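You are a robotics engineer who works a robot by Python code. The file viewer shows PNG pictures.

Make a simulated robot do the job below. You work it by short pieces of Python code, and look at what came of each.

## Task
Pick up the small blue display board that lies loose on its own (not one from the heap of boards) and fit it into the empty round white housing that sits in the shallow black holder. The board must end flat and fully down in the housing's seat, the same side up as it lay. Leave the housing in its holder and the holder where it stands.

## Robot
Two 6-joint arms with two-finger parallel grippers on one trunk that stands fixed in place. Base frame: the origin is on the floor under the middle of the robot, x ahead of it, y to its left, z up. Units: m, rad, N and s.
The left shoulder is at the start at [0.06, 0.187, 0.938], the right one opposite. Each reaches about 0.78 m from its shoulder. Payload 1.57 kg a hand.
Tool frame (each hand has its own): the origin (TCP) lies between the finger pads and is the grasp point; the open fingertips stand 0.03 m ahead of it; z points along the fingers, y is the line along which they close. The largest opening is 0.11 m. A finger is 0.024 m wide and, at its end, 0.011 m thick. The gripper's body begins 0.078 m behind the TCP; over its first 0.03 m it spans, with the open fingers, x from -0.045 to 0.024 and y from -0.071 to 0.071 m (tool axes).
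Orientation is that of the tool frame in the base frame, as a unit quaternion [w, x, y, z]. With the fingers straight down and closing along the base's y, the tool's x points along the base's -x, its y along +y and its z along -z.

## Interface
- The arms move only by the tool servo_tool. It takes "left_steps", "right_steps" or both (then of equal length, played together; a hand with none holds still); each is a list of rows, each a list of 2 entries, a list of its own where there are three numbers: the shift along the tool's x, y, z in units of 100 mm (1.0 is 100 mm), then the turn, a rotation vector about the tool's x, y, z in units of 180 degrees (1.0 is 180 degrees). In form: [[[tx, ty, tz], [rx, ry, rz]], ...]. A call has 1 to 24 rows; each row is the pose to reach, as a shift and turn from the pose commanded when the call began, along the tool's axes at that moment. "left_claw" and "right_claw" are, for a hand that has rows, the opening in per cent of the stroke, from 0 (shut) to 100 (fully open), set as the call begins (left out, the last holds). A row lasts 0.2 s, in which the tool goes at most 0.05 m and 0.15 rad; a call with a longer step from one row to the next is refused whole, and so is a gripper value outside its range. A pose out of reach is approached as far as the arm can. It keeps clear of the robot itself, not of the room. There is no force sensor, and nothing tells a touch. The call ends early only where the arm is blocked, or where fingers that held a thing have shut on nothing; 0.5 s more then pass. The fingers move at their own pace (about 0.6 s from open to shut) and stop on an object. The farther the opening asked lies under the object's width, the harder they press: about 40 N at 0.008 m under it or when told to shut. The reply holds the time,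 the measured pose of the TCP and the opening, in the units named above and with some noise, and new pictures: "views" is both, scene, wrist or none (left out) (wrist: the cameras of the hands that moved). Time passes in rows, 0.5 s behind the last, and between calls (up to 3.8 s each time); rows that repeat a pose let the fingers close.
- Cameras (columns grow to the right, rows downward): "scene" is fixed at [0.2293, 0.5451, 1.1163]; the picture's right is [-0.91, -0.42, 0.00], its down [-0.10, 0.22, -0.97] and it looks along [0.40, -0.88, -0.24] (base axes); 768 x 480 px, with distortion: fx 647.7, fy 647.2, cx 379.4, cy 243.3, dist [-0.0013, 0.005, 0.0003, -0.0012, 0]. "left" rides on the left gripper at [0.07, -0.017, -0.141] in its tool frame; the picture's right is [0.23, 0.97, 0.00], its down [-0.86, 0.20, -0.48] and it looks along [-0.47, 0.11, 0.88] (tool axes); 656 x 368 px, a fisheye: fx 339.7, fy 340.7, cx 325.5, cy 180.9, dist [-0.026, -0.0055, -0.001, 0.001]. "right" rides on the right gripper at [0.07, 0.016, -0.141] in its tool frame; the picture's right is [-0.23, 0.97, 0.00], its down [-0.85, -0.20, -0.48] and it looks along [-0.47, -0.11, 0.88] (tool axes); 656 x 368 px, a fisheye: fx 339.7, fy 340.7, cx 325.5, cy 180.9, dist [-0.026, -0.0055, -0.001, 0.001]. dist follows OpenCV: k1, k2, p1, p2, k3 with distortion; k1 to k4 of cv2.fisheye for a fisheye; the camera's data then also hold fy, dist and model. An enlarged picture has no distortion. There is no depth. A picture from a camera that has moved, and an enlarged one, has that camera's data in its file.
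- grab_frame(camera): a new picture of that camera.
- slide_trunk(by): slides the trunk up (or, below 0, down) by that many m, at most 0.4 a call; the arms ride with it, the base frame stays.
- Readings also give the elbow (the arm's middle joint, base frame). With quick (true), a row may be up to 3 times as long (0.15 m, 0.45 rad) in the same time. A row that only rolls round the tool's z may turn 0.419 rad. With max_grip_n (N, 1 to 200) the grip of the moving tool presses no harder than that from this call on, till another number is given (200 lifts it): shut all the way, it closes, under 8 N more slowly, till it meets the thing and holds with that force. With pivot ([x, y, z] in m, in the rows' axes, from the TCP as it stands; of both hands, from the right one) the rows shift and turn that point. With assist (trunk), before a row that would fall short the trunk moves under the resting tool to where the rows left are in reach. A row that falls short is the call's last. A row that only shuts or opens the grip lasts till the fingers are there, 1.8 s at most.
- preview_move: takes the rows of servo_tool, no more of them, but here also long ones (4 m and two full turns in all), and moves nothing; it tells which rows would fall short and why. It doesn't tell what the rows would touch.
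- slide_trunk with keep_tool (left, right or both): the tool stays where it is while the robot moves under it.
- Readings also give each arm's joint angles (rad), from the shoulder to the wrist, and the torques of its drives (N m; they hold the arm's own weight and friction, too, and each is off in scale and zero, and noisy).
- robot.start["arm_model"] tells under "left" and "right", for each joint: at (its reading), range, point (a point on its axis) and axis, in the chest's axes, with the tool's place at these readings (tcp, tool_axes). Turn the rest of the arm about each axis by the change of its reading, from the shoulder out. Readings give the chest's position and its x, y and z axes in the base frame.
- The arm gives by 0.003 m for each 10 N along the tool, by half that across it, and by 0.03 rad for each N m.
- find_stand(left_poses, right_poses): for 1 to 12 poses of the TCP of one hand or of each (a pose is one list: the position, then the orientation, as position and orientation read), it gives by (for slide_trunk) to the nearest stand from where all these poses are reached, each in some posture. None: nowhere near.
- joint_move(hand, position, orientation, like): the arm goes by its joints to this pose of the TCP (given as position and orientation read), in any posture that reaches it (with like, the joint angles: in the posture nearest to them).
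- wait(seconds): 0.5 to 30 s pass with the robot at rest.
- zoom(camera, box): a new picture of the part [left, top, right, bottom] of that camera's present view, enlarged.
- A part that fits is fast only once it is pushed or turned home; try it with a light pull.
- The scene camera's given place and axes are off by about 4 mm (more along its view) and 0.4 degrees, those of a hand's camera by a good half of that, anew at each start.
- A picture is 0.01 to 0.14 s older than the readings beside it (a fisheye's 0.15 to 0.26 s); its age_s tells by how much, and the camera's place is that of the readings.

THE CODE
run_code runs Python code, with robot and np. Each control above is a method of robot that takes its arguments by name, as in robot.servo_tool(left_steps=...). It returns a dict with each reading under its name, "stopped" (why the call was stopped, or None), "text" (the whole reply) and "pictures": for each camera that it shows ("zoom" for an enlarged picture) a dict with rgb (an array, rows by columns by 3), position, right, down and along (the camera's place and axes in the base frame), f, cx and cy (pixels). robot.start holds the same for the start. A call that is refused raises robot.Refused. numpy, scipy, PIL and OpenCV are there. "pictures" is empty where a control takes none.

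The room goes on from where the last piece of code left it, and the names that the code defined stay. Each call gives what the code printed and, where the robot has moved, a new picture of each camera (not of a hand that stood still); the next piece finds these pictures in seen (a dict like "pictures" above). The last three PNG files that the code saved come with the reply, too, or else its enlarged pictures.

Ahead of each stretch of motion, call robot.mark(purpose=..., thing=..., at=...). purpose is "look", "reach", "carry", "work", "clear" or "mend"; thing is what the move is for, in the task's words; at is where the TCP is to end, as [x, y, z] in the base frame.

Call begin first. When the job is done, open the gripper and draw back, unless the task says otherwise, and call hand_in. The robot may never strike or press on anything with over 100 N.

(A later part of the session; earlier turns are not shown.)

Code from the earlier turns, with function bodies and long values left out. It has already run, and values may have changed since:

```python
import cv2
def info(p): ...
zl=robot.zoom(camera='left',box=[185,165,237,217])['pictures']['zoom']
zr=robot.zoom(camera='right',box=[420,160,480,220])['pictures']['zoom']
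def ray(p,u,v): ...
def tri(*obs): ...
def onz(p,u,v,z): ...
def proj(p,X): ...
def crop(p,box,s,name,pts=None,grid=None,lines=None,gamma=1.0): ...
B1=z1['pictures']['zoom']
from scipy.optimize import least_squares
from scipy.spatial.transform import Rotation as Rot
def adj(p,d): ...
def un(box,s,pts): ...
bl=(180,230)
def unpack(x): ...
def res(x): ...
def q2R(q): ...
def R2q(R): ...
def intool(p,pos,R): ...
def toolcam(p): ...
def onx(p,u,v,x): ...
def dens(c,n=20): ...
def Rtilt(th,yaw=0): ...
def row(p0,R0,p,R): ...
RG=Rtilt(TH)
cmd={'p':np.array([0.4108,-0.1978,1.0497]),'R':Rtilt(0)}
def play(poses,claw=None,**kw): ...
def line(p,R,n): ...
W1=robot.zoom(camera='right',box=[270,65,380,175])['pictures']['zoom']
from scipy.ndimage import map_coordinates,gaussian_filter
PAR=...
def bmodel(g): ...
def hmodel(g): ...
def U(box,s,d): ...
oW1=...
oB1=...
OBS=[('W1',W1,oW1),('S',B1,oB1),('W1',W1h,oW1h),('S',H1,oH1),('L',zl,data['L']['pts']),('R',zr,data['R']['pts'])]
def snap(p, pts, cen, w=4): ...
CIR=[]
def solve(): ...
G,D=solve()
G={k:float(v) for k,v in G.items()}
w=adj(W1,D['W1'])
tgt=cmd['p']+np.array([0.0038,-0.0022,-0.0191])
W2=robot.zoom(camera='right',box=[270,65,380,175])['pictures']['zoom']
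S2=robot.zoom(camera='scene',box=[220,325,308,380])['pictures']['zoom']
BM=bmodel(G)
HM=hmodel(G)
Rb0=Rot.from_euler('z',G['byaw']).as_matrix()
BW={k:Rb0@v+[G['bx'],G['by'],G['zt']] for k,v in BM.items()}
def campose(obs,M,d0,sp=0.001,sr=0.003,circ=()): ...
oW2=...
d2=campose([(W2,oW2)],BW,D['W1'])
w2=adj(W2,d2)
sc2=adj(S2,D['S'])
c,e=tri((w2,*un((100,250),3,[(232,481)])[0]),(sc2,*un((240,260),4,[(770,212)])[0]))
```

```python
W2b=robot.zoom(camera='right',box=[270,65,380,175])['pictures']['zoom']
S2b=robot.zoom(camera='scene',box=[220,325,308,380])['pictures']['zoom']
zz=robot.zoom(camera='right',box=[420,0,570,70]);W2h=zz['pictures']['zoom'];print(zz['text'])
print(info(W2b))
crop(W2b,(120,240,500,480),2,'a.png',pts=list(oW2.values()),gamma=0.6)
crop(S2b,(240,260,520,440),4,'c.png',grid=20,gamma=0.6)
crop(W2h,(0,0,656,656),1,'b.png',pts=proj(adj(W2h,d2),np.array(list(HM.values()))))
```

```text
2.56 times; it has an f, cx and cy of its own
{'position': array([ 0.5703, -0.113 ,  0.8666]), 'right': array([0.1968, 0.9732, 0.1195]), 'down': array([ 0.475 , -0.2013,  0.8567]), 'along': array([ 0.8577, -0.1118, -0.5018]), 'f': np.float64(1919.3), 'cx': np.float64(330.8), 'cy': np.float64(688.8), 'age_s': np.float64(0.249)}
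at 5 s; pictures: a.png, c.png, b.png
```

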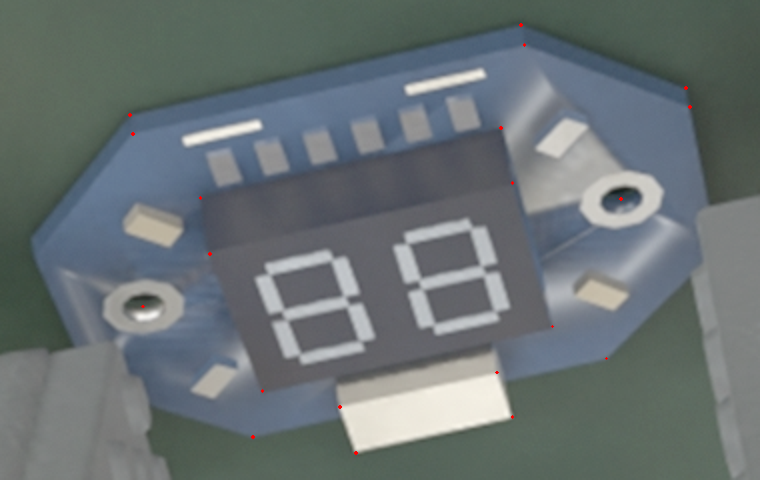

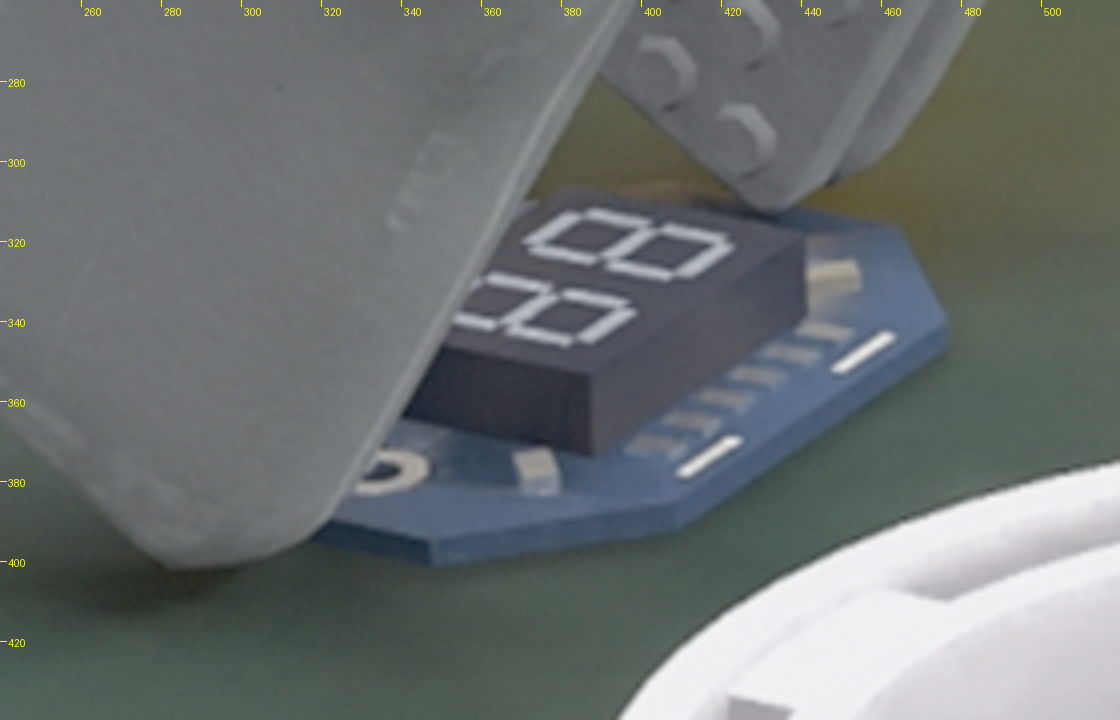

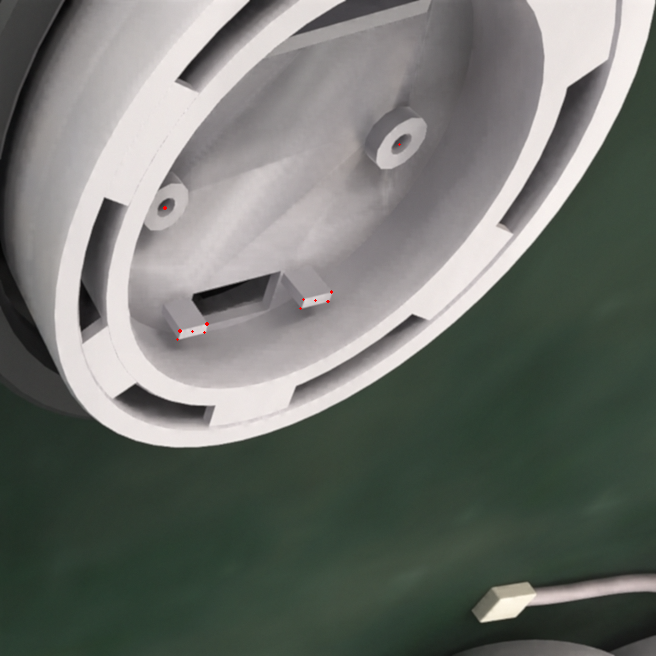

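```python
rw=robot.wait(seconds=0.5);print(rw['time'],rw['right_position'],rw['right_orientation'],rw['right_joint angles'])
W2b=robot.zoom(camera='right',box=[270,65,380,175])['pictures']['zoom']
S2b=robot.zoom(camera='scene',box=[220,325,308,380])['pictures']['zoom']
W2hb=robot.zoom(camera='right',box=[420,0,570,70])['pictures']['zoom']
print(info(W2b))
crop(W2b,(120,240,500,480),2,'a.png',pts=list(oW2.values()),gamma=0.6)
crop(S2b,(240,260,520,440),4,'c.png',grid=20,gamma=0.6)
crop(W2hb,(120,0,460,350),3,'b.png',pts=proj(adj(W2h,d2),np.array(list(HM.values()))),grid=20)
```

```text
5.5 [0.7026, -0.1284, 0.783] [0.274, 0.001, 0.962, 0.0] [-0.113, 1.086, 0.0, 0.817, -0.096, 0.689, 0.173]
{'position': array([ 0.5702, -0.1131,  0.8667]), 'right': array([0.1968, 0.9732, 0.1194]), 'down': array([ 0.4751, -0.2013,  0.8566]), 'along': array([ 0.8576, -0.1119, -0.5019]), 'f': np.float64(1919.3), 'cx': np.float64(330.8), 'cy': np.float64(688.8), 'age_s': np.float64(0.256)}
at 6 s; pictures: scene, a.png, c.png, b.png
```

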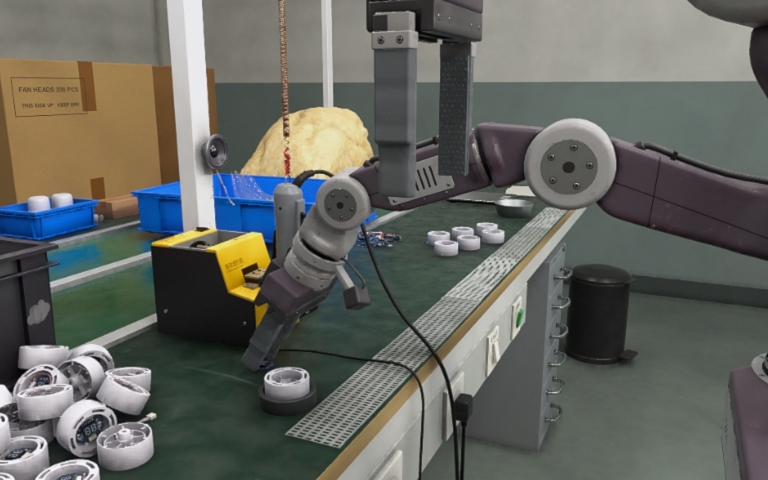

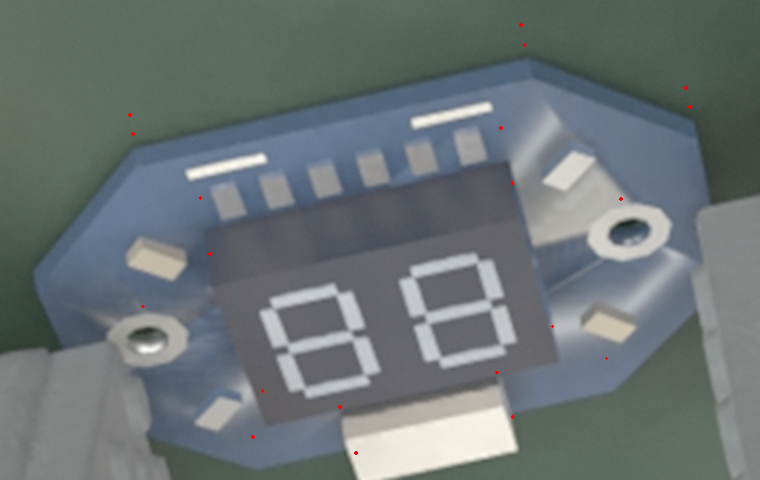

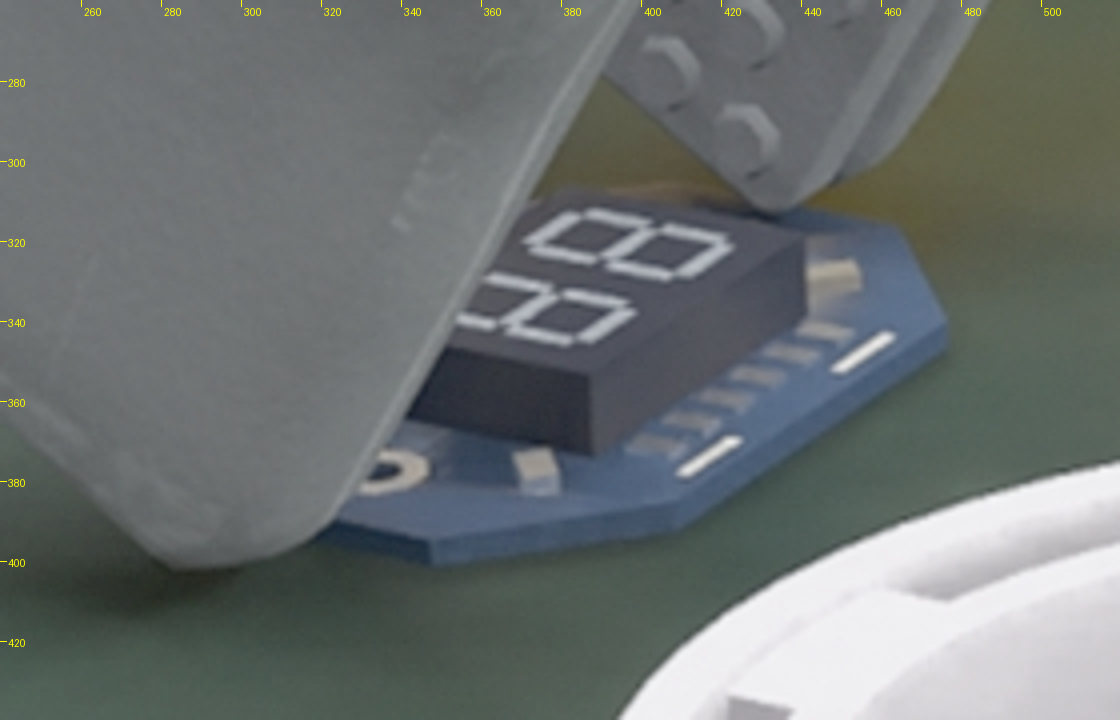

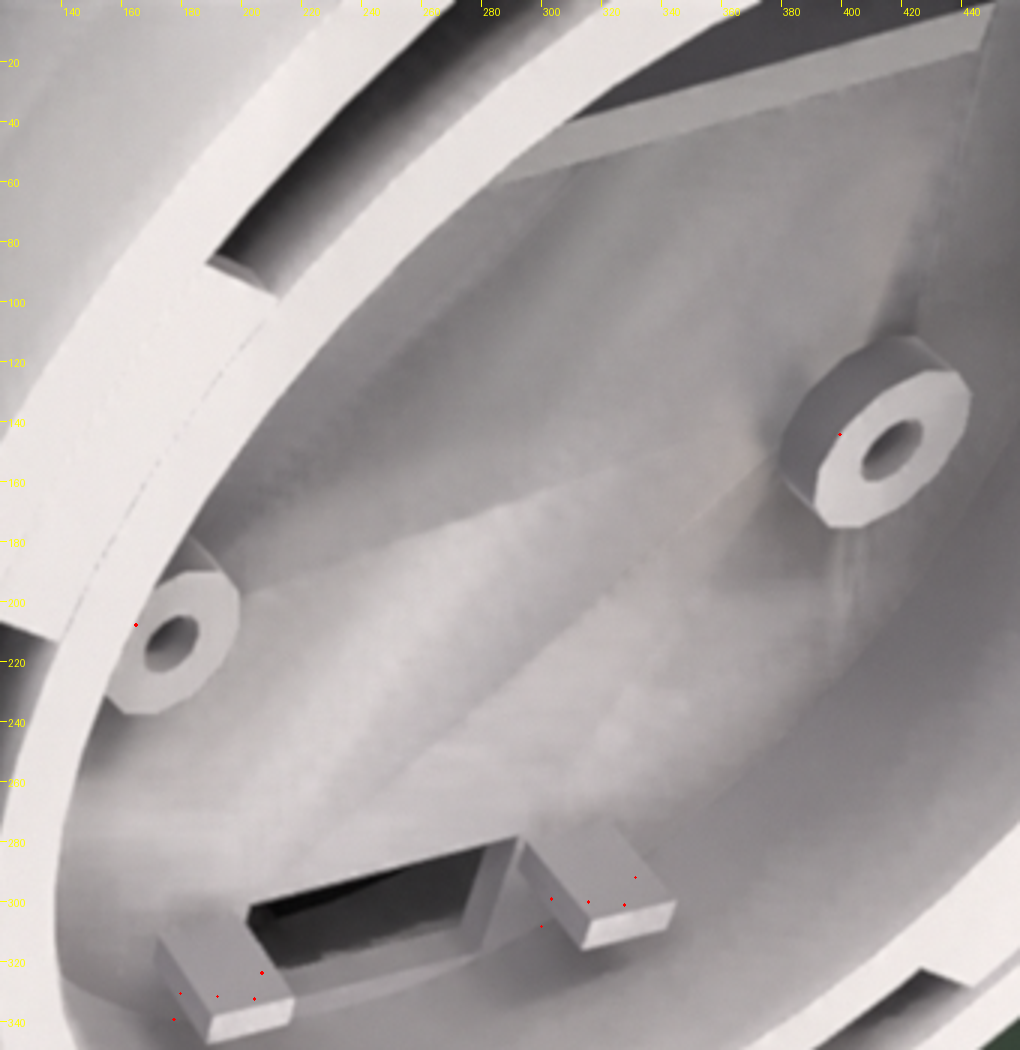

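```python
def gray(p): return gaussian_filter((255*(p['rgb'].astype(np.float32)/255)**0.6),(0.7,0.7,0)).astype(np.float32)
def track(p0,p1,obs,guess=(0,0),w=9,sr=8):
    a,b=gray(p0),gray(p1);out={}
    for k,(u,v) in obs.items():
        gu=guess[k] if isinstance(guess,dict) else (u+guess[0],v+guess[1])
        T=cv2.getRectSubPix(a,(2*w+1,2*w+1),(float(u),float(v)))
        I=cv2.getRectSubPix(b,(2*(w+sr)+1,2*(w+sr)+1),(float(gu[0]),float(gu[1])))
        C=cv2.matchTemplate(I,T,cv2.TM_CCOEFF_NORMED);j,i=np.unravel_index(C.argmax(),C.shape)
        if C.max()<0.9 or min(i,j)==0 or max(i,j)==2*sr: continue
        dx=0.5*(C[j,i-1]-C[j,i+1])/(C[j,i-1]-2*C[j,i]+C[j,i+1]);dy=0.5*(C[j-1,i]-C[j+1,i])/(C[j-1,i]-2*C[j,i]+C[j+1,i])
        out[k]=(gu[0]+i-sr+dx,gu[1]+j-sr+dy)
    return out
oW2b=track(W2,W2b,oW2,(3,17));print(len(oW2b))
oW2hb=U((120,0),3,{'pm':(172,644),'pp':(892,450),'rm0l':(212,1017),'rm0h':(295,997),'rm1h':(291,1024),'rm1l':(207,1044),'rp0l':(591,921),'rp0h':(677,900),'rp1h':(668,928),'rp1l':(582,950)})
OBS+=[('W2',W2b,oW2b),('W2',W2hb,oW2hb)]
CAMS=['S','L','R','W1','W2']
SG={'S':(0.003,0.005),'W1':(0.01,0.01)}
def solve():
    keys=list(PAR)
    def unp(x): return dict(zip(keys,x)),{c:x[len(keys)+6*i:len(keys)+6*i+6] for i,c in enumerate(CAMS)}
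    def f(x):
        g,D=unp(x);R=Rot.from_euler('z',g['byaw']).as_matrix()
        M={k:R@v+[g['bx'],g['by'],g['zt']] for k,v in bmodel(g).items()};M.update(hmodel(g));r=[]
        for c,p,o in OBS:
            pp=adj(p,D[c]);r+=list(((proj(pp,np.array([M[k] for k in o]))-np.array(list(o.values())))/0.5).ravel())
        for c,p,o,i in CIR:
            pp=adj(p,D[c])
            r+=[(np.linalg.norm(onz(pp,u,v,g['zr'])[:2]-[g['hx'],g['hyy']])-g['Ro'])/0.00012 for u,v in o]
            r+=[(np.linalg.norm(onz(pp,u,v,g['zi'])[:2]-[g['hx'],g['hyy']])-g['Ri'])/0.00012 for u,v in i]
        for c in CAMS:
            sg=SG.get(c,(0.002,0.005))
            r+=list(D[c][:3]/sg[0])+list(D[c][3:]/sg[1])
        return np.array(r)
    so=least_squares(f,np.r_[list(PAR.values()),np.zeros(6*len(CAMS))],x_scale=1e-3,loss='soft_l1')
    g,D=unp(so.x);g={k:float(v) for k,v in g.items()};print({k:round(v*1000,2) for k,v in g.items()},D,so.cost,len(so.fun),np.abs(so.fun).max());return g,D
G,D=solve();BM=bmodel(G);HM=hmodel(G)
w2=adj(W2b,D['W2']);sc2=adj(S2b,D['S'])
c,e=tri((w2,*un((100,250),3,[(232,481)])[0]),(sc2,*un((240,260),4,[(774,212)])[0]));print('pad corner -y',c,e)
c2=onz(w2,*un((100,250),3,[(1110,285)])[0],c[2]);print(c2,'mid rel board top',((c+c2)/2-[G['bx'],G['by'],G['zt']+G['t']])*1000)
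wh=adj(W2hb,D['W2']);HC=np.array([G['hx'],G['hyy'],0])
for z in (G['zrib']-0.001,G['zrib'],G['zrib']+0.001):
    print(z,'W',[(onz(wh,u,v,z)-HC)[:2]*1000 for u,v in un((120,0),3,[(560,123),(996,3),(500,184),(977,47)])])
    print('  R',[(onz(adj(zr,D['R']),u,v,z)-HC)[:2]*1000 for u,v in un(bl,3,[(385,213),(535,184),(400,223),(545,196)])])
    print('  L',[(onz(adj(zl,D['L']),u,v,z)-HC)[:2]*1000 for u,v in un(bl,3,[(325,150),(485,180),(325,163),(480,192)])])
```

```text
20
{'bx': 711.04, 'by': -130.02, 'byaw': 2.19, 'zt': 749.47, 't': 1.21, 'a': 11.92, 'b': 15.96, 'a2': 5.32, 'b2': 9.27, 'x0': -6.78, 'x1': 4.19, 'dy': 7.3, 'hd': 3.44, 'c0': 7.54, 'c1': 11.34, 'cy': 4.05, 'hc': 2.79, 'hy': 11.9, 'hx': 624.6, 'hyy': -54.89, 'hyaw': 0.99, 'zp': 774.18, 'py': 11.89, 'px': -0.01, 'r0': 12.86, 'r1': 13.93, 'ry0': 5.41, 'ry1': 8.51, 'zrib': 777.2, 'zr': 782.98, 'zi': 782.66, 'Ro': 26.17, 'Ri': 18.47} {'S': array([-0.001 ,  0.0019,  0.0002, -0.0038, -0.001 , -0.0003]), 'L': array([ 0.0029,  0.0014, -0.0024,  0.0006,  0.0002,  0.0008]), 'R': array([ 0.0003, -0.0012, -0.0001,  0.0004,  0.0023, -0.0004]), 'W1': array([ 0.0005, -0.001 ,  0.0027,  0.0009,  0.0032, -0.0008]), 'W2': array([-0.0025, -0.0008,  0.0021, -0.0003,  0.0027,  0.0019])} 71.42374774624412 302 7.015608070974824
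pad corner -y [ 0.7097 -0.1432  0.7516] [np.float64(0.13), np.float64(0.13)]
[ 0.7095 -0.1146  0.7516] mid rel board top [-1.4599  1.0892  0.9603]
0.7762043016429562 W [array([-13.5573,  -4.4335]), array([-13.4402,   7.8486]), array([-12.3921,  -5.7675]), array([-12.434 ,   7.7963])]
  R [array([-13.2544,  -2.985 ]), array([-13.233 ,   6.5893]), array([-12.2739,  -2.0723]), array([-12.177 ,   7.1857])]
  L [array([-13.1972,  -7.0103]), array([-13.2682,   3.7835]), array([-12.1635,  -6.957 ]), array([-12.2351,   3.5087])]
0.7772043016429562 W [array([-14.0249,  -5.0227]), array([-13.909 ,   7.1268]), array([-12.8722,  -6.3424]), array([-12.9137,   7.075 ])]
  R [array([-13.9069,  -3.2854]), array([-13.8855,   6.2658]), array([-12.9287,  -2.3749]), array([-12.832 ,   6.8607])]
  L [array([-13.839 ,  -6.7231]), array([-13.9099,   4.046 ]), array([-12.8077,  -6.67  ]), array([-12.8791,   3.7718])]
0.7782043016429562 W [array([-14.4925,  -5.612 ]), array([-14.3779,   6.405 ]), array([-13.3524,  -6.9172]), array([-13.3934,   6.3537])]
  R [array([-14.5593,  -3.5858]), array([-14.538 ,   5.9424]), array([-13.5835,  -2.6775]), array([-13.487 ,   6.5358])]
  L [array([-14.4809,  -6.4359]), array([-14.5516,   4.3085]), array([-13.4519,  -6.3829]), array([-13.5231,   4.035 ])]
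at 6 s; pictures: none, as the robot has not moved
```

```python
tgt=cmd['p']+np.array([0.0001,-0.0009,-0.0003])
robot.mark(purpose='reach',thing='small blue display board',at=list(tgt))
r3=play([(tgt,RG)]*5,claw=0,max_grip_n=14)
W3=robot.zoom(camera='right',box=[270,65,380,175])['pictures']['zoom']
S3=robot.zoom(camera='scene',box=[220,325,308,380])['pictures']['zoom']
print(info(W3))
crop(W3,(120,250,500,500),3,'a.png',pts=list(oW2b.values()),gamma=0.6)
crop(S3,(240,260,520,440),4,'c.png',grid=20,gamma=0.6)
```

```text
stopped None t 7.7 pos [0.7017, -0.1296, 0.7842] cmd [ 0.7039 -0.1309  0.7824] q [0.275, 0.001, 0.961, 0.001] open 0.0137 tq [0.1, -12.66, -0.12, -3.92, 0.09, -0.22, 0.12] chest [0.0012, -0.0001, 0.9374]
{'position': array([ 0.5675, -0.1143,  0.8659]), 'right': array([0.1929, 0.9735, 0.1224]), 'down': array([ 0.4735, -0.2016,  0.8574]), 'along': array([ 0.8594, -0.1074, -0.4999]), 'f': np.float64(1919.3), 'cx': np.float64(330.8), 'cy': np.float64(688.8), 'age_s': np.float64(0.247)}
at 8 s; pictures: scene, right, a.png, c.png
```

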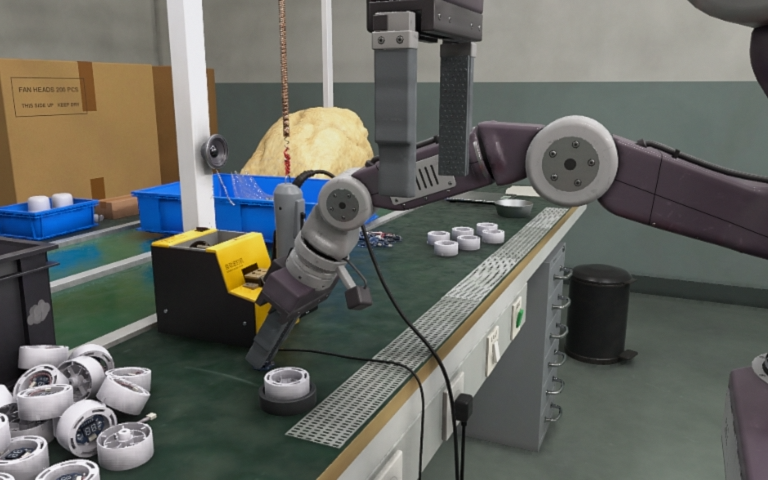

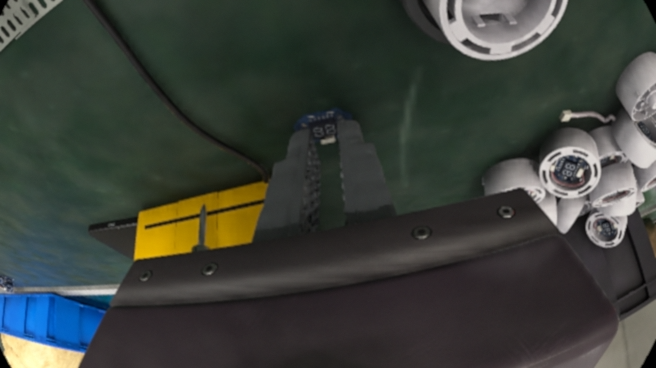

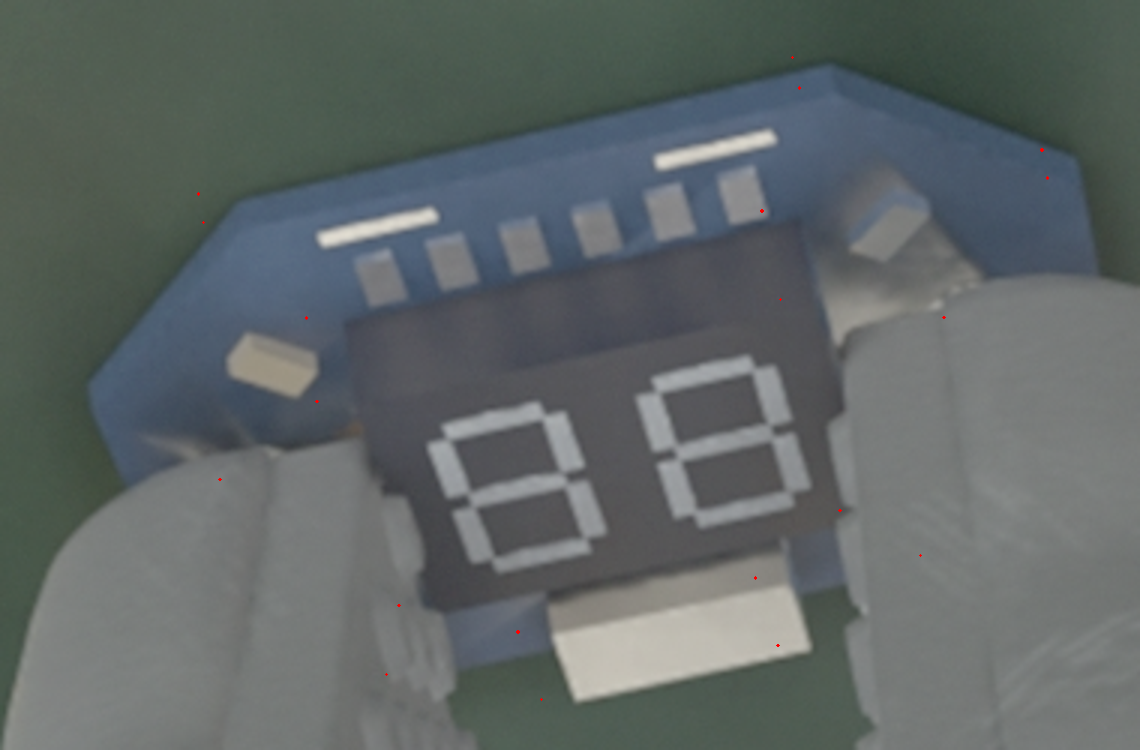

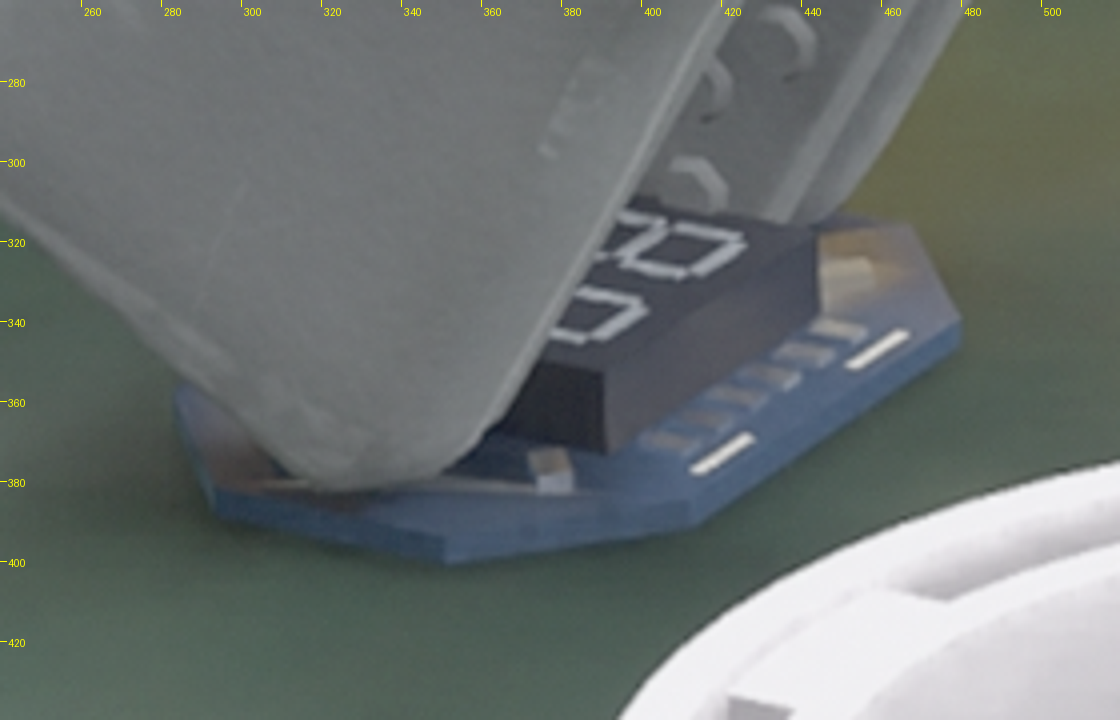

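```python
P0=cmd['p'].copy();P3=P0+np.array([-0.0862,0.0753,0.0405])
P1=P0+[0,0,0.065];P2=P3+[0.01,-0.008,0.025]
n=11;poses=[]
for i in range(1,n+1):
    t=i/n;e=t*t*(3-2*t)
    p=(1-e)**3*P0+3*e*(1-e)**2*P1+3*e*e*(1-e)*P2+e**3*P3;poses.append((p,RG))
    b=p-P0+[G['bx'],G['by'],G['zt']-0.001];dist=np.linalg.norm((b-HC)[:2])
    assert dist>0.055 or b[2]>G['zr']+0.005,(i,dist,b)
robot.mark(purpose='carry',thing='small blue display board',at=list(P3+[0,0,-0.008]))
r4=play(poses)
rw=robot.wait(seconds=0.5);print(rw['right_position'],rw['right_opening'],rw['right_joint torques'])
def look():
    W=robot.zoom(camera='right',box=[260,55,390,185])['pictures']['zoom']
    S=robot.zoom(camera='scene',box=[250,352,322,397])['pictures']['zoom']
    return W,S
W4,S4=look();print(info(W4))
L4=robot.zoom(camera='left',box=[185,165,237,217])['pictures']['zoom']
```

```text
stopped None t 10.3 pos [0.6161, -0.0552, 0.825] cmd [ 0.6177 -0.0556  0.8229] q [0.274, 0.001, 0.962, 0.002] open 0.0137 tq [0.56, -11.87, 0.12, -5.28, -0.18, -0.59, 0.08] chest [0.0011, 0.0001, 0.9374]
[0.6161, -0.0552, 0.825] 0.0137 [0.72, -12.08, 0.07, -4.93, -0.16, -0.7, 0.08]
{'position': array([ 0.4838, -0.0385,  0.9077]), 'right': array([0.1948, 0.9731, 0.1226]), 'down': array([ 0.4754, -0.203 ,  0.856 ]), 'along': array([ 0.8579, -0.1084, -0.5022]), 'f': np.float64(1604.7), 'cx': np.float64(330.4), 'cy': np.float64(634.7), 'age_s': np.float64(0.233)}
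at 11 s; pictures: scene, right, 049_zoom.png, 050_zoom.png, 051_zoom.png
```

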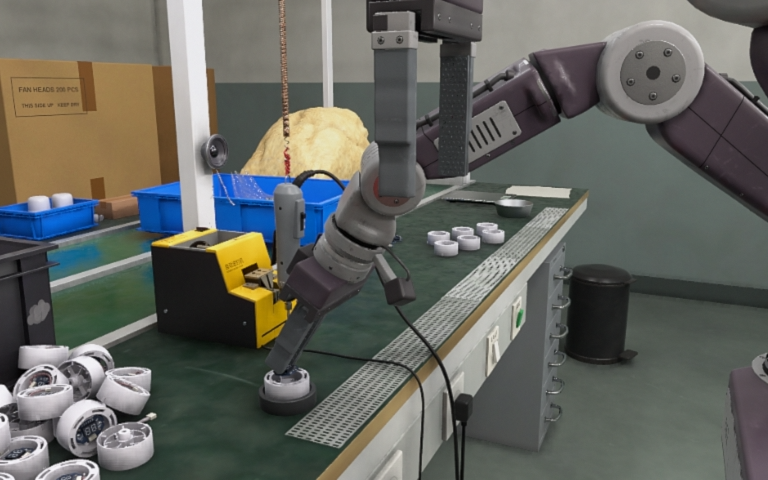

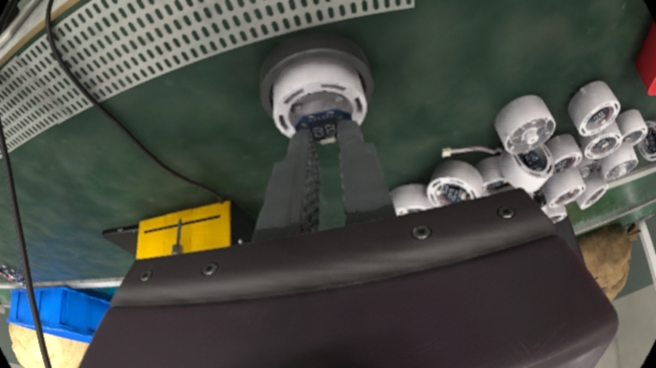

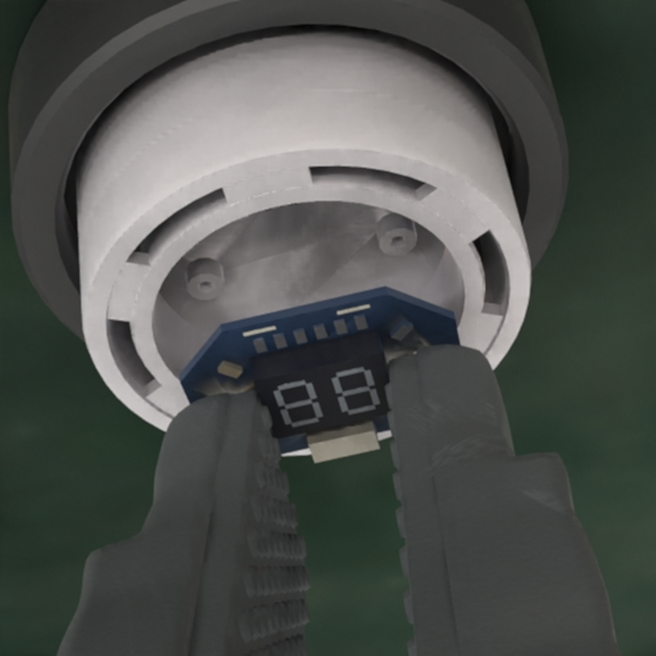

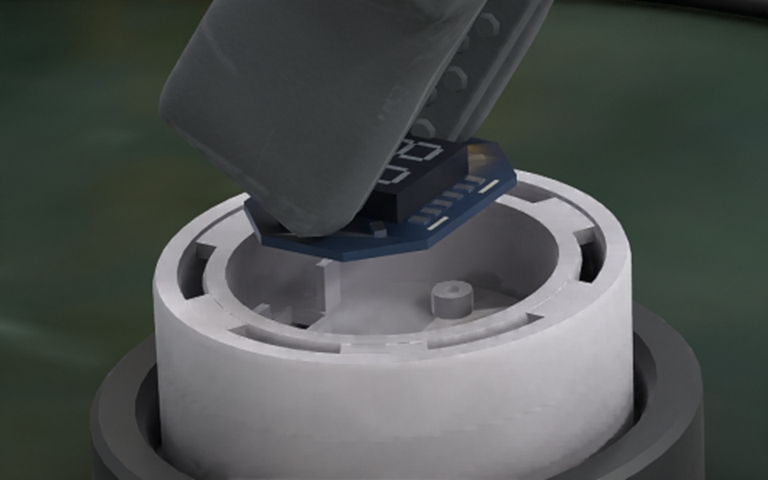

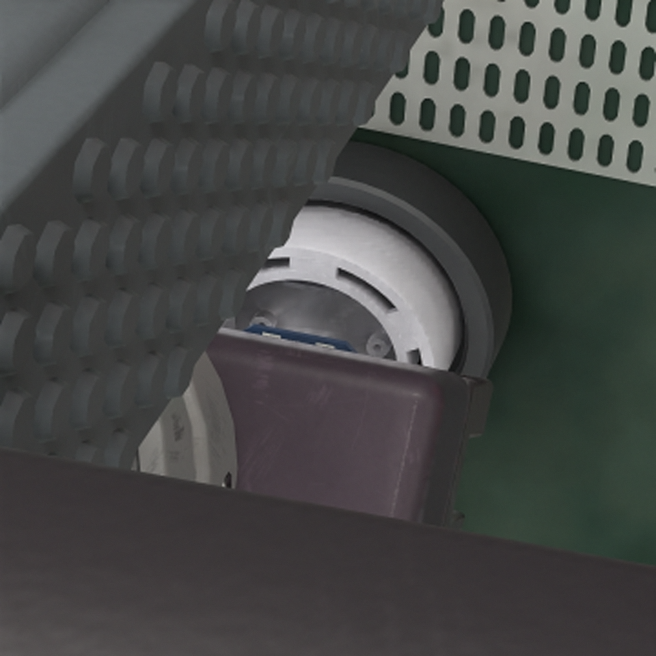

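```python
crop(W4,(140,190,480,480),3,'a.png',grid=20,gamma=0.6)
crop(S4,(230,120,530,340),4,'b.png',grid=20,gamma=0.6)
```

```text
at 11 s; pictures: a.png, b.png
```

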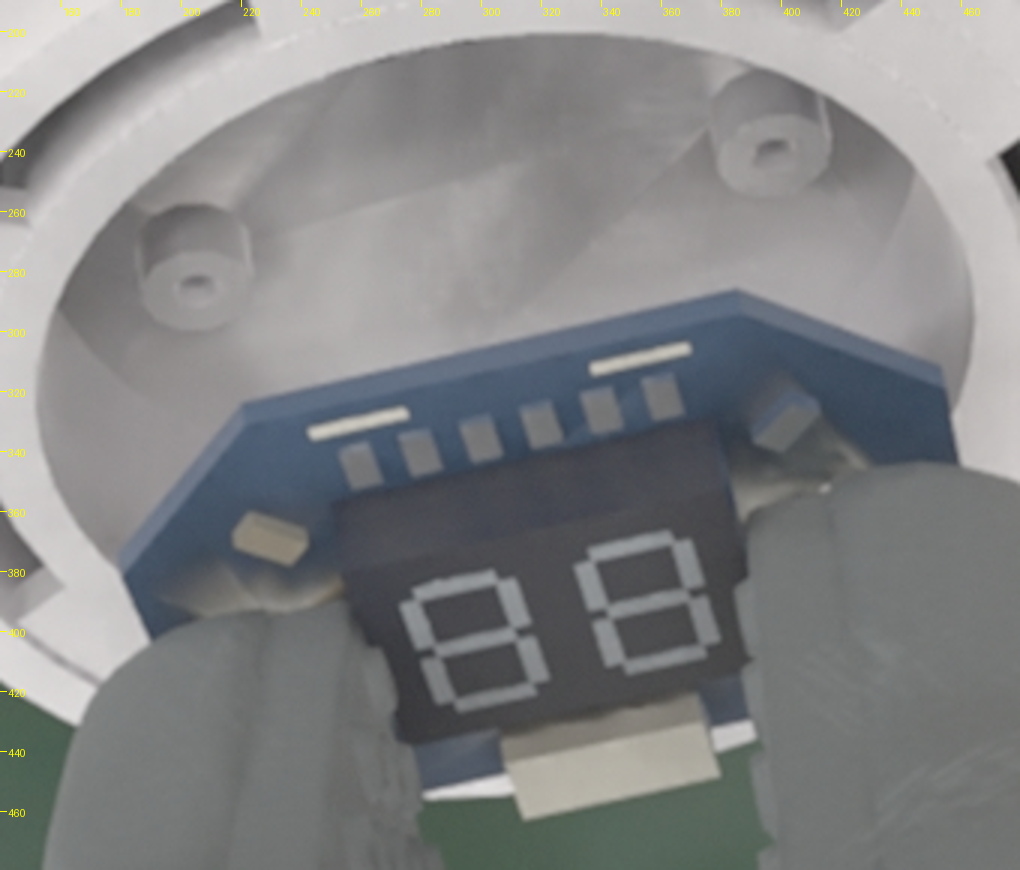

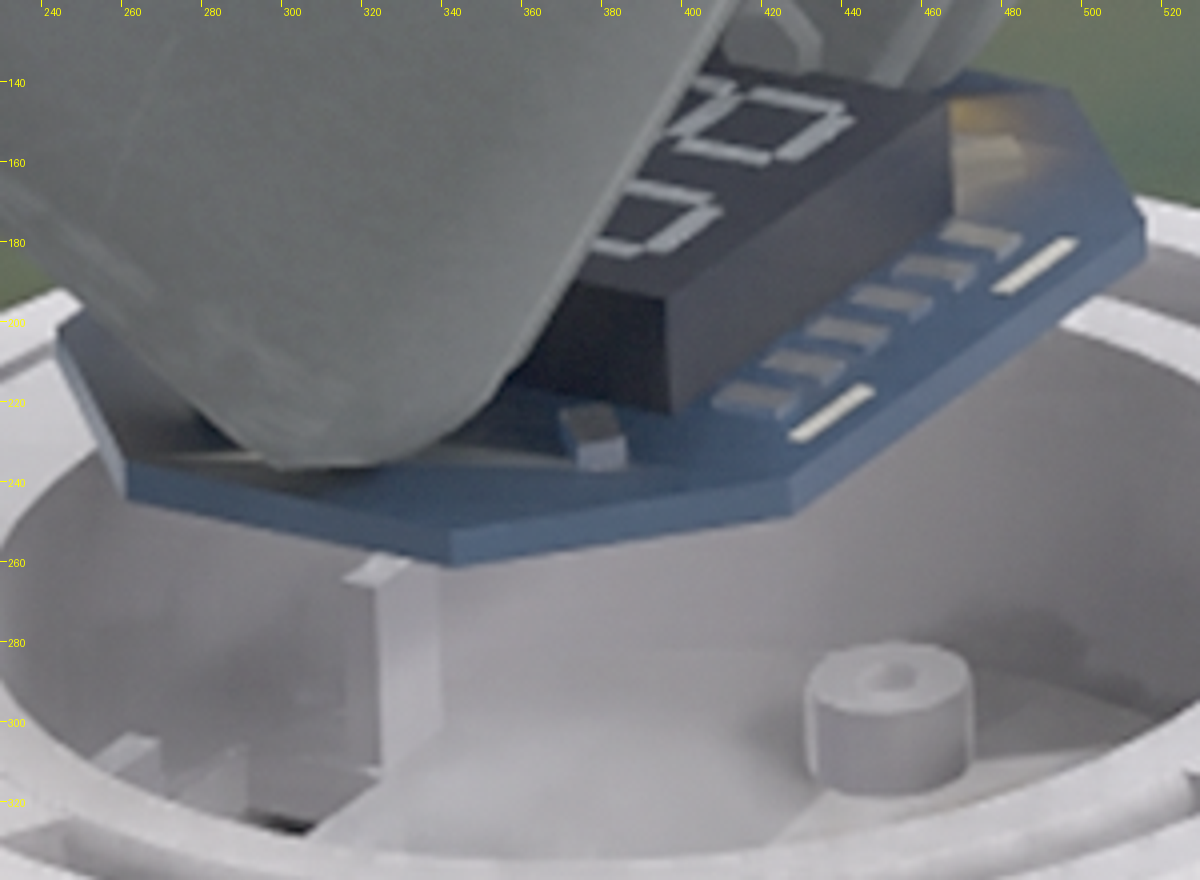

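```python
oW4=U((140,190),3,{'L--b':(243,404),'L--t':(247,426),'L-+b':(738,289),'L-+t':(742,312),'S-+b':(941,367),'S-+t':(945,390),'S--b':(119,553),'S--t':(124,576),'C++t':(721,776),'C+-t':(524,821),'C--t':(506,767),'C-+t':(704,722),'D--b':(331,503),'D-+b':(714,417)})
oW4h=U((140,190),3,{'pm':(196,290),'pp':(773,154)})
oS4=U((230,120),4,{'L++t':(57,329),'S++t':(125,461),'S++b':(127,498),'S-+t':(452,531),'S-+b':(453,568),'L-+t':(791,477),'L-+b':(792,514),'L--t':(1145,218),'L--b':(1146,255),'S--t':(1069,90),'D-+t':(667,297),'D-+b':(671,415),'D--t':(948,97),'D--b':(953,211)})
oS4h=U((230,120),4,{'pm':(889,677),'rm1h':(343,580),'rm0h':(375,586),'rp1l':(131,733),'rp0l':(159,739)})
cW=(W4,snap(W4,[(82,318),(100,262),(180,188),(330,148),(450,172),(520,247),(530,290),(515,340),(110,385),(150,421)],None,3),snap(W4,[(152,322),(170,275),(230,222),(325,201),(400,216),(450,258),(464,295),(165,362)],None,3))
cS=(S4,snap(S4,[(200,213),(170,238),(560,181),(600,206),(300,361),(400,362),(500,349)],None,3),snap(S4,[(226,272),(240,300),(300,329),(400,333),(480,318),(540,288),(559,253),(530,213)],None,3))
dW=campose([(W4,oW4h)],HM,D['W2'],circ=[cW]);dS=campose([(S4,oS4h)],HM,D['S'],sp=0.0002,sr=0.0002,circ=[cS])
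SEAT=np.array([G['hx'],G['hyy'],G['zp']])
def boardpose(obs,x0):
    def f(x):
        R=Rot.from_rotvec(x[3:]).as_matrix();r=[]
        for p,o in obs: r+=list(((proj(p,np.array([R@BM[k]+x[:3] for k in o]))-np.array(list(o.values())))/0.4).ravel())
        return np.array(r)
    so=least_squares(f,x0,x_scale=1e-3,loss='soft_l1')
    print('board rel seat mm',(so.x[:3]-SEAT)*1000,'rot deg',np.degrees(so.x[3:]),'cost',round(so.cost,1),len(so.fun));return so.x
w4=adj(W4,dW);s4=adj(S4,dS)
b4=boardpose([(w4,oW4),(s4,oS4)],np.r_[SEAT+[0,0,0.015],0,0,0])
boardpose([(w4,oW4)],b4);boardpose([(s4,oS4)],b4)
def circle(R,z): a=np.linspace(0,2*np.pi,100);return np.c_[G['hx']+R*np.cos(a),G['hyy']+R*np.sin(a),z+0*a]
def overlay(p,b,box,sx,name):
    R=Rot.from_rotvec(b[3:]).as_matrix()
    ol=np.array([R@BM[k+'t']+b[:3] for k in ['L++','S++','S-+','L-+','L--','S--','S+-','L+-','L++']])
    dl=np.array([R@BM[k+'t']+b[:3] for k in ['D++','D-+','D--','D+-','D++']])
    cl=np.array([R@BM[k+'t']+b[:3] for k in ['C++','C-+','C--','C+-','C++']])
    crop(p,box,sx,name,lines=[proj(p,x) for x in (ol,dl,cl,circle(G['Ro'],G['zr']),circle(G['Ri'],G['zi']))],gamma=0.7)
overlay(w4,b4,(60,130,560,480),2,'a.png');overlay(s4,b4,(140,110,650,380),2,'b.png')
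```

```text
cam [-0.0031 -0.0011  0.002  -0.0002 -0.0009  0.001 ] 6.2 28
cam [-0.001   0.0019  0.0002 -0.0038 -0.0009 -0.0003] 10.1 31
board rel seat mm [ 0.7682  0.7487 16.3782] rot deg [0.1847 0.0207 0.1971] cost 29.5 56
board rel seat mm [ 1.3659  0.6913 15.9349] rot deg [ 0.1919 -0.5025  0.1386] cost 8.3 28
board rel seat mm [ 2.2414 -1.5472 15.0844] rot deg [0.131  0.44   0.1205] cost 10.7 28
at 11 s; pictures: a.png, b.png
```

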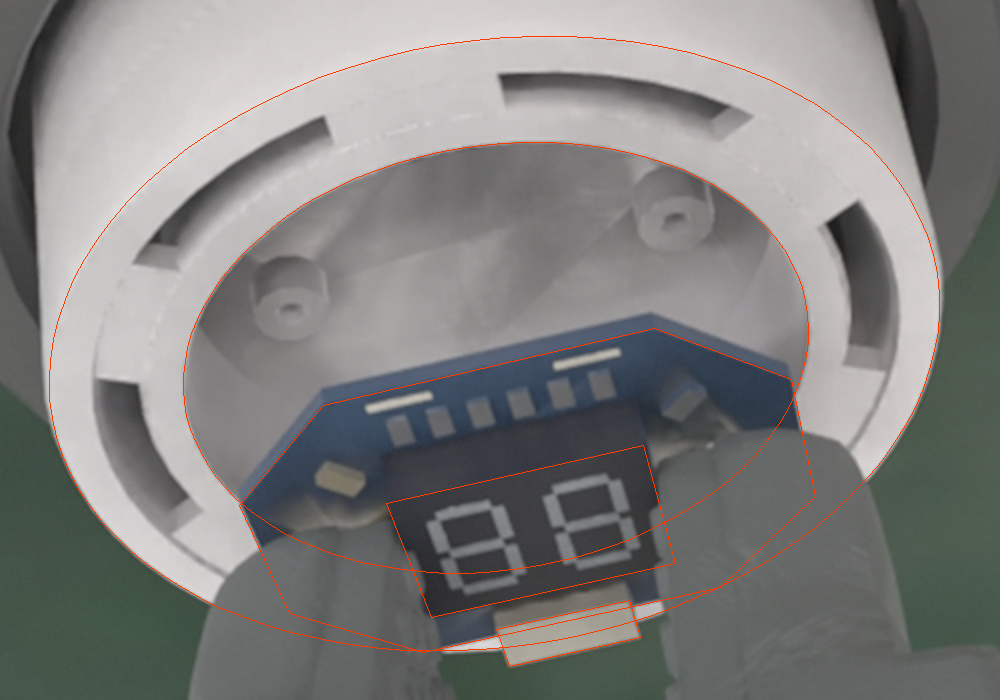

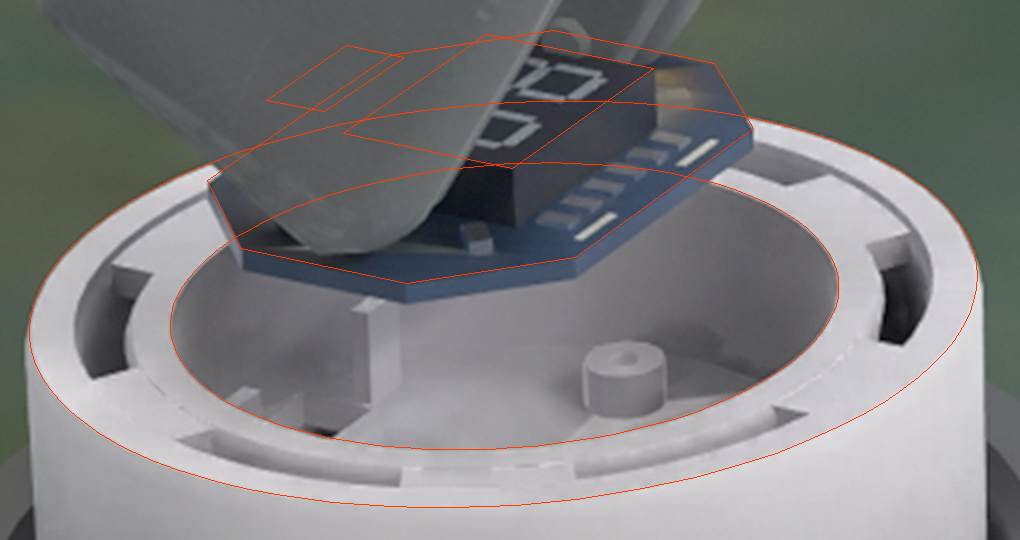

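```python
tgt=cmd['p']+np.array([-0.0008,-0.0007,-0.0084])
robot.mark(purpose='carry',thing='small blue display board',at=list(tgt))
r5=play(line(tgt,RG,4))
rw=robot.wait(seconds=0.5);print(rw['right_position'],rw['right_opening'],rw['right_joint torques'])
W5,S5=look();print(info(W5))
def guess(p0,p1,obs,M0,M1): return {k:np.array(obs[k])+proj(p1,M1[k])[0]-proj(p0,M0[k])[0] for k in obs}
def Bw(b): R=Rot.from_rotvec(b[3:]).as_matrix();return {k:R@v+b[:3] for k,v in BM.items()}
# extra housing features (slot corners on the rim) from the last hand picture
oRim={'k%d'%i:uv for i,uv in enumerate([(310,167),(223,188),(128,261),(108,320),(490,231),(504,314),(437,188),(471,241),(129,321)])}
HX=dict(HM);HX.update({k:onz(w4,*uv,G['zi']) for k,uv in oRim.items()});oHX=dict(oRim);oHX.update(oW4h)
def measure(W,S,bg):
    oh=track(W4,W,oHX,guess(w4,adj(W,dW),oHX,HX,HX),w=10,sr=16)
    d=campose([(W,oh)],HX,dW);ww=adj(W,d);ss=adj(S,dS)
    ow=track(W4,W,oW4,guess(w4,ww,oW4,Bw(b4),Bw(bg)),w=6,sr=16);os_=track(S4,S,oS4,guess(s4,ss,oS4,Bw(b4),Bw(bg)),w=6,sr=12)
    print(len(oh),list(ow),list(os_))
    return ww,ss,boardpose([(p,o) for p,o in((ww,ow),(ss,os_)) if o],bg)
w5,s5,b5=measure(W5,S5,b4+[-0.0008,-0.0007,-0.0084,0,0,0])
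overlay(w5,b5,(60,160,560,510),2,'a.png');overlay(s5,b5,(140,110,650,380),2,'b.png')
```

```text
stopped None t 11.9 pos [0.616, -0.0555, 0.8146] cmd [ 0.6169 -0.0563  0.8145] q [0.274, 0.001, 0.962, 0.002] open 0.0137 tq [0.57, -12.35, -0.03, -4.59, -0.28, -0.78, 0.14] chest [0.0011, 0.0001, 0.9374]
[0.616, -0.0556, 0.8147] 0.0137 [0.31, -12.18, 0.08, -4.77, -0.16, -0.64, 0.1]
{'position': array([ 0.4826, -0.0398,  0.8988]), 'right': array([0.1936, 0.9735, 0.1218]), 'down': array([ 0.4745, -0.2015,  0.8569]), 'along': array([ 0.8587, -0.1081, -0.501 ]), 'f': np.float64(1604.7), 'cx': np.float64(330.4), 'cy': np.float64(634.7), 'age_s': np.float64(0.259)}
cam [-0.003  -0.0011  0.0016  0.0007  0.0001 -0.0008] 1.4 24
9 ['L-+b', 'S-+t', 'C++t', 'C+-t', 'D--b', 'D-+b'] ['S++t', 'S-+b', 'L-+b', 'D-+t', 'D-+b', 'D--t', 'D--b']
board rel seat mm [-0.3413 -0.6663  7.1978] rot deg [0.3645 0.3574 0.301 ] cost 21.4 26
at 12 s; pictures: scene, right, a.png, b.png
```

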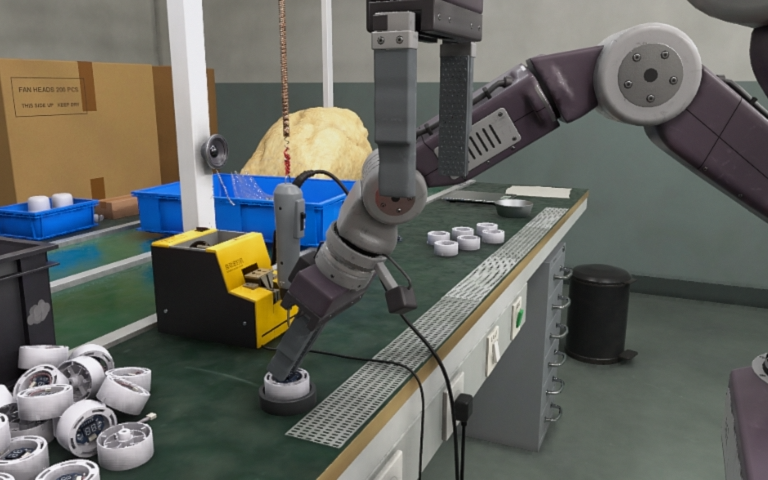

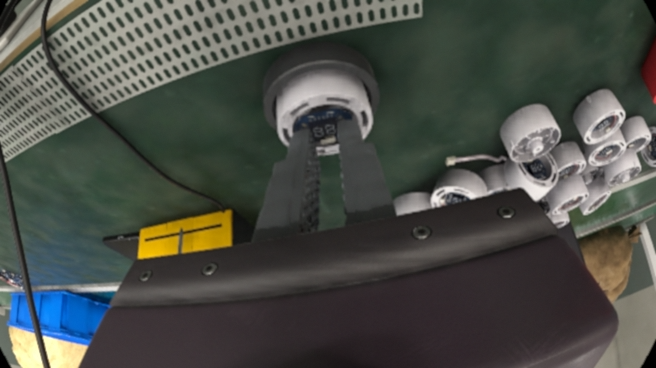

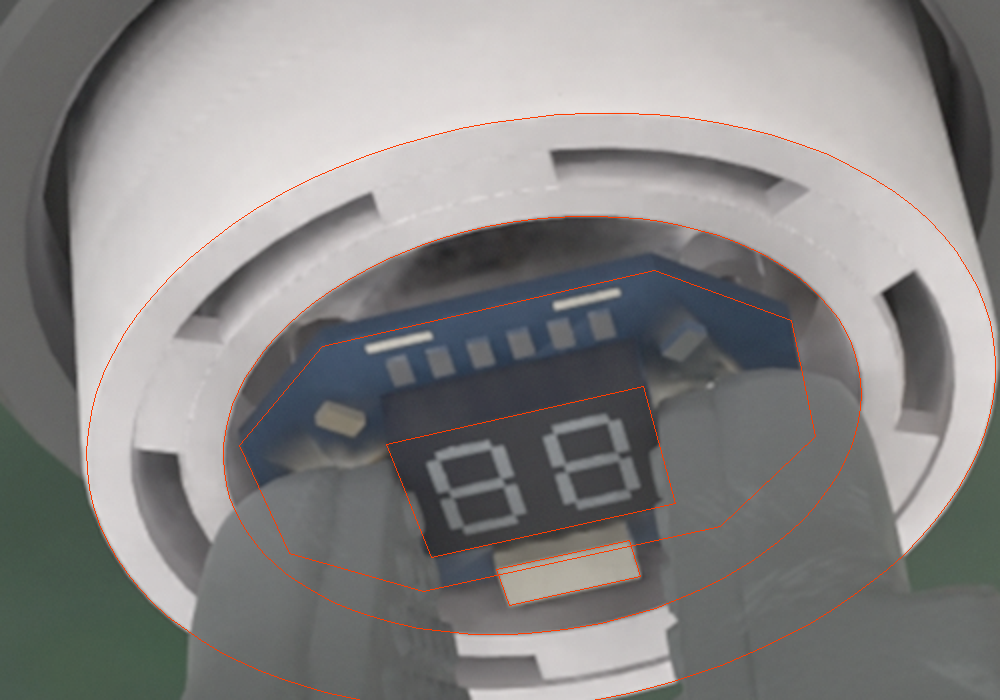

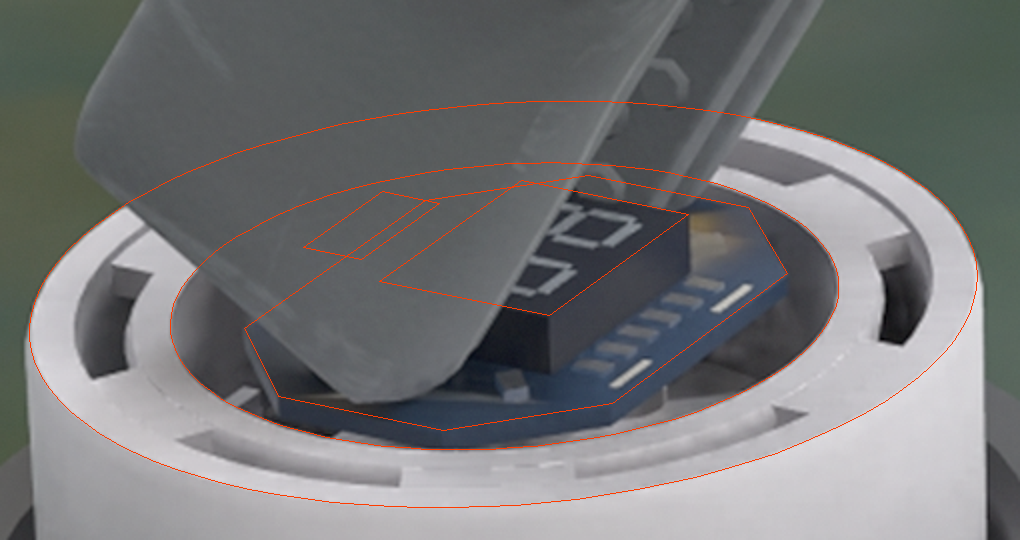

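```python
robot.mark(purpose='carry',thing='small blue display board',at=list(cmd['p']))
r6=play([(cmd['p'],RG)],claw=16)
W6,S6=look();print(info(W6))
oh=track(W4,W6,oHX,guess(w4,adj(W6,dW),oHX,HX,HX),w=10,sr=16);w6=adj(W6,campose([(W6,oh)],HX,dW));s6=adj(S6,dS)
bs=np.r_[SEAT,0,0,0]
overlay(w6,bs,(60,160,560,510),2,'a.png');overlay(s6,bs,(140,110,650,380),2,'b.png')
```

```text
stopped None t 13.1 pos [0.6157, -0.0552, 0.8149] cmd [ 0.6169 -0.0563  0.8145] q [0.275, 0.0, 0.962, 0.0] open 0.0178 tq [0.74, -12.23, 0.07, -5.34, -0.13, -0.64, 0.04] chest [0.0011, 0.0001, 0.9374]
{'position': array([ 0.4818, -0.0382,  0.8976]), 'right': array([0.1927, 0.9741, 0.118 ]), 'down': array([ 0.4736, -0.1977,  0.8582]), 'along': array([ 0.8594, -0.1095, -0.4995]), 'f': np.float64(1604.7), 'cx': np.float64(330.4), 'cy': np.float64(634.7), 'age_s': np.float64(0.256)}
cam [-0.0027 -0.0022  0.0023 -0.0026 -0.0022 -0.0009] 3.0 24
at 13 s; pictures: scene, right, a.png, b.png
```

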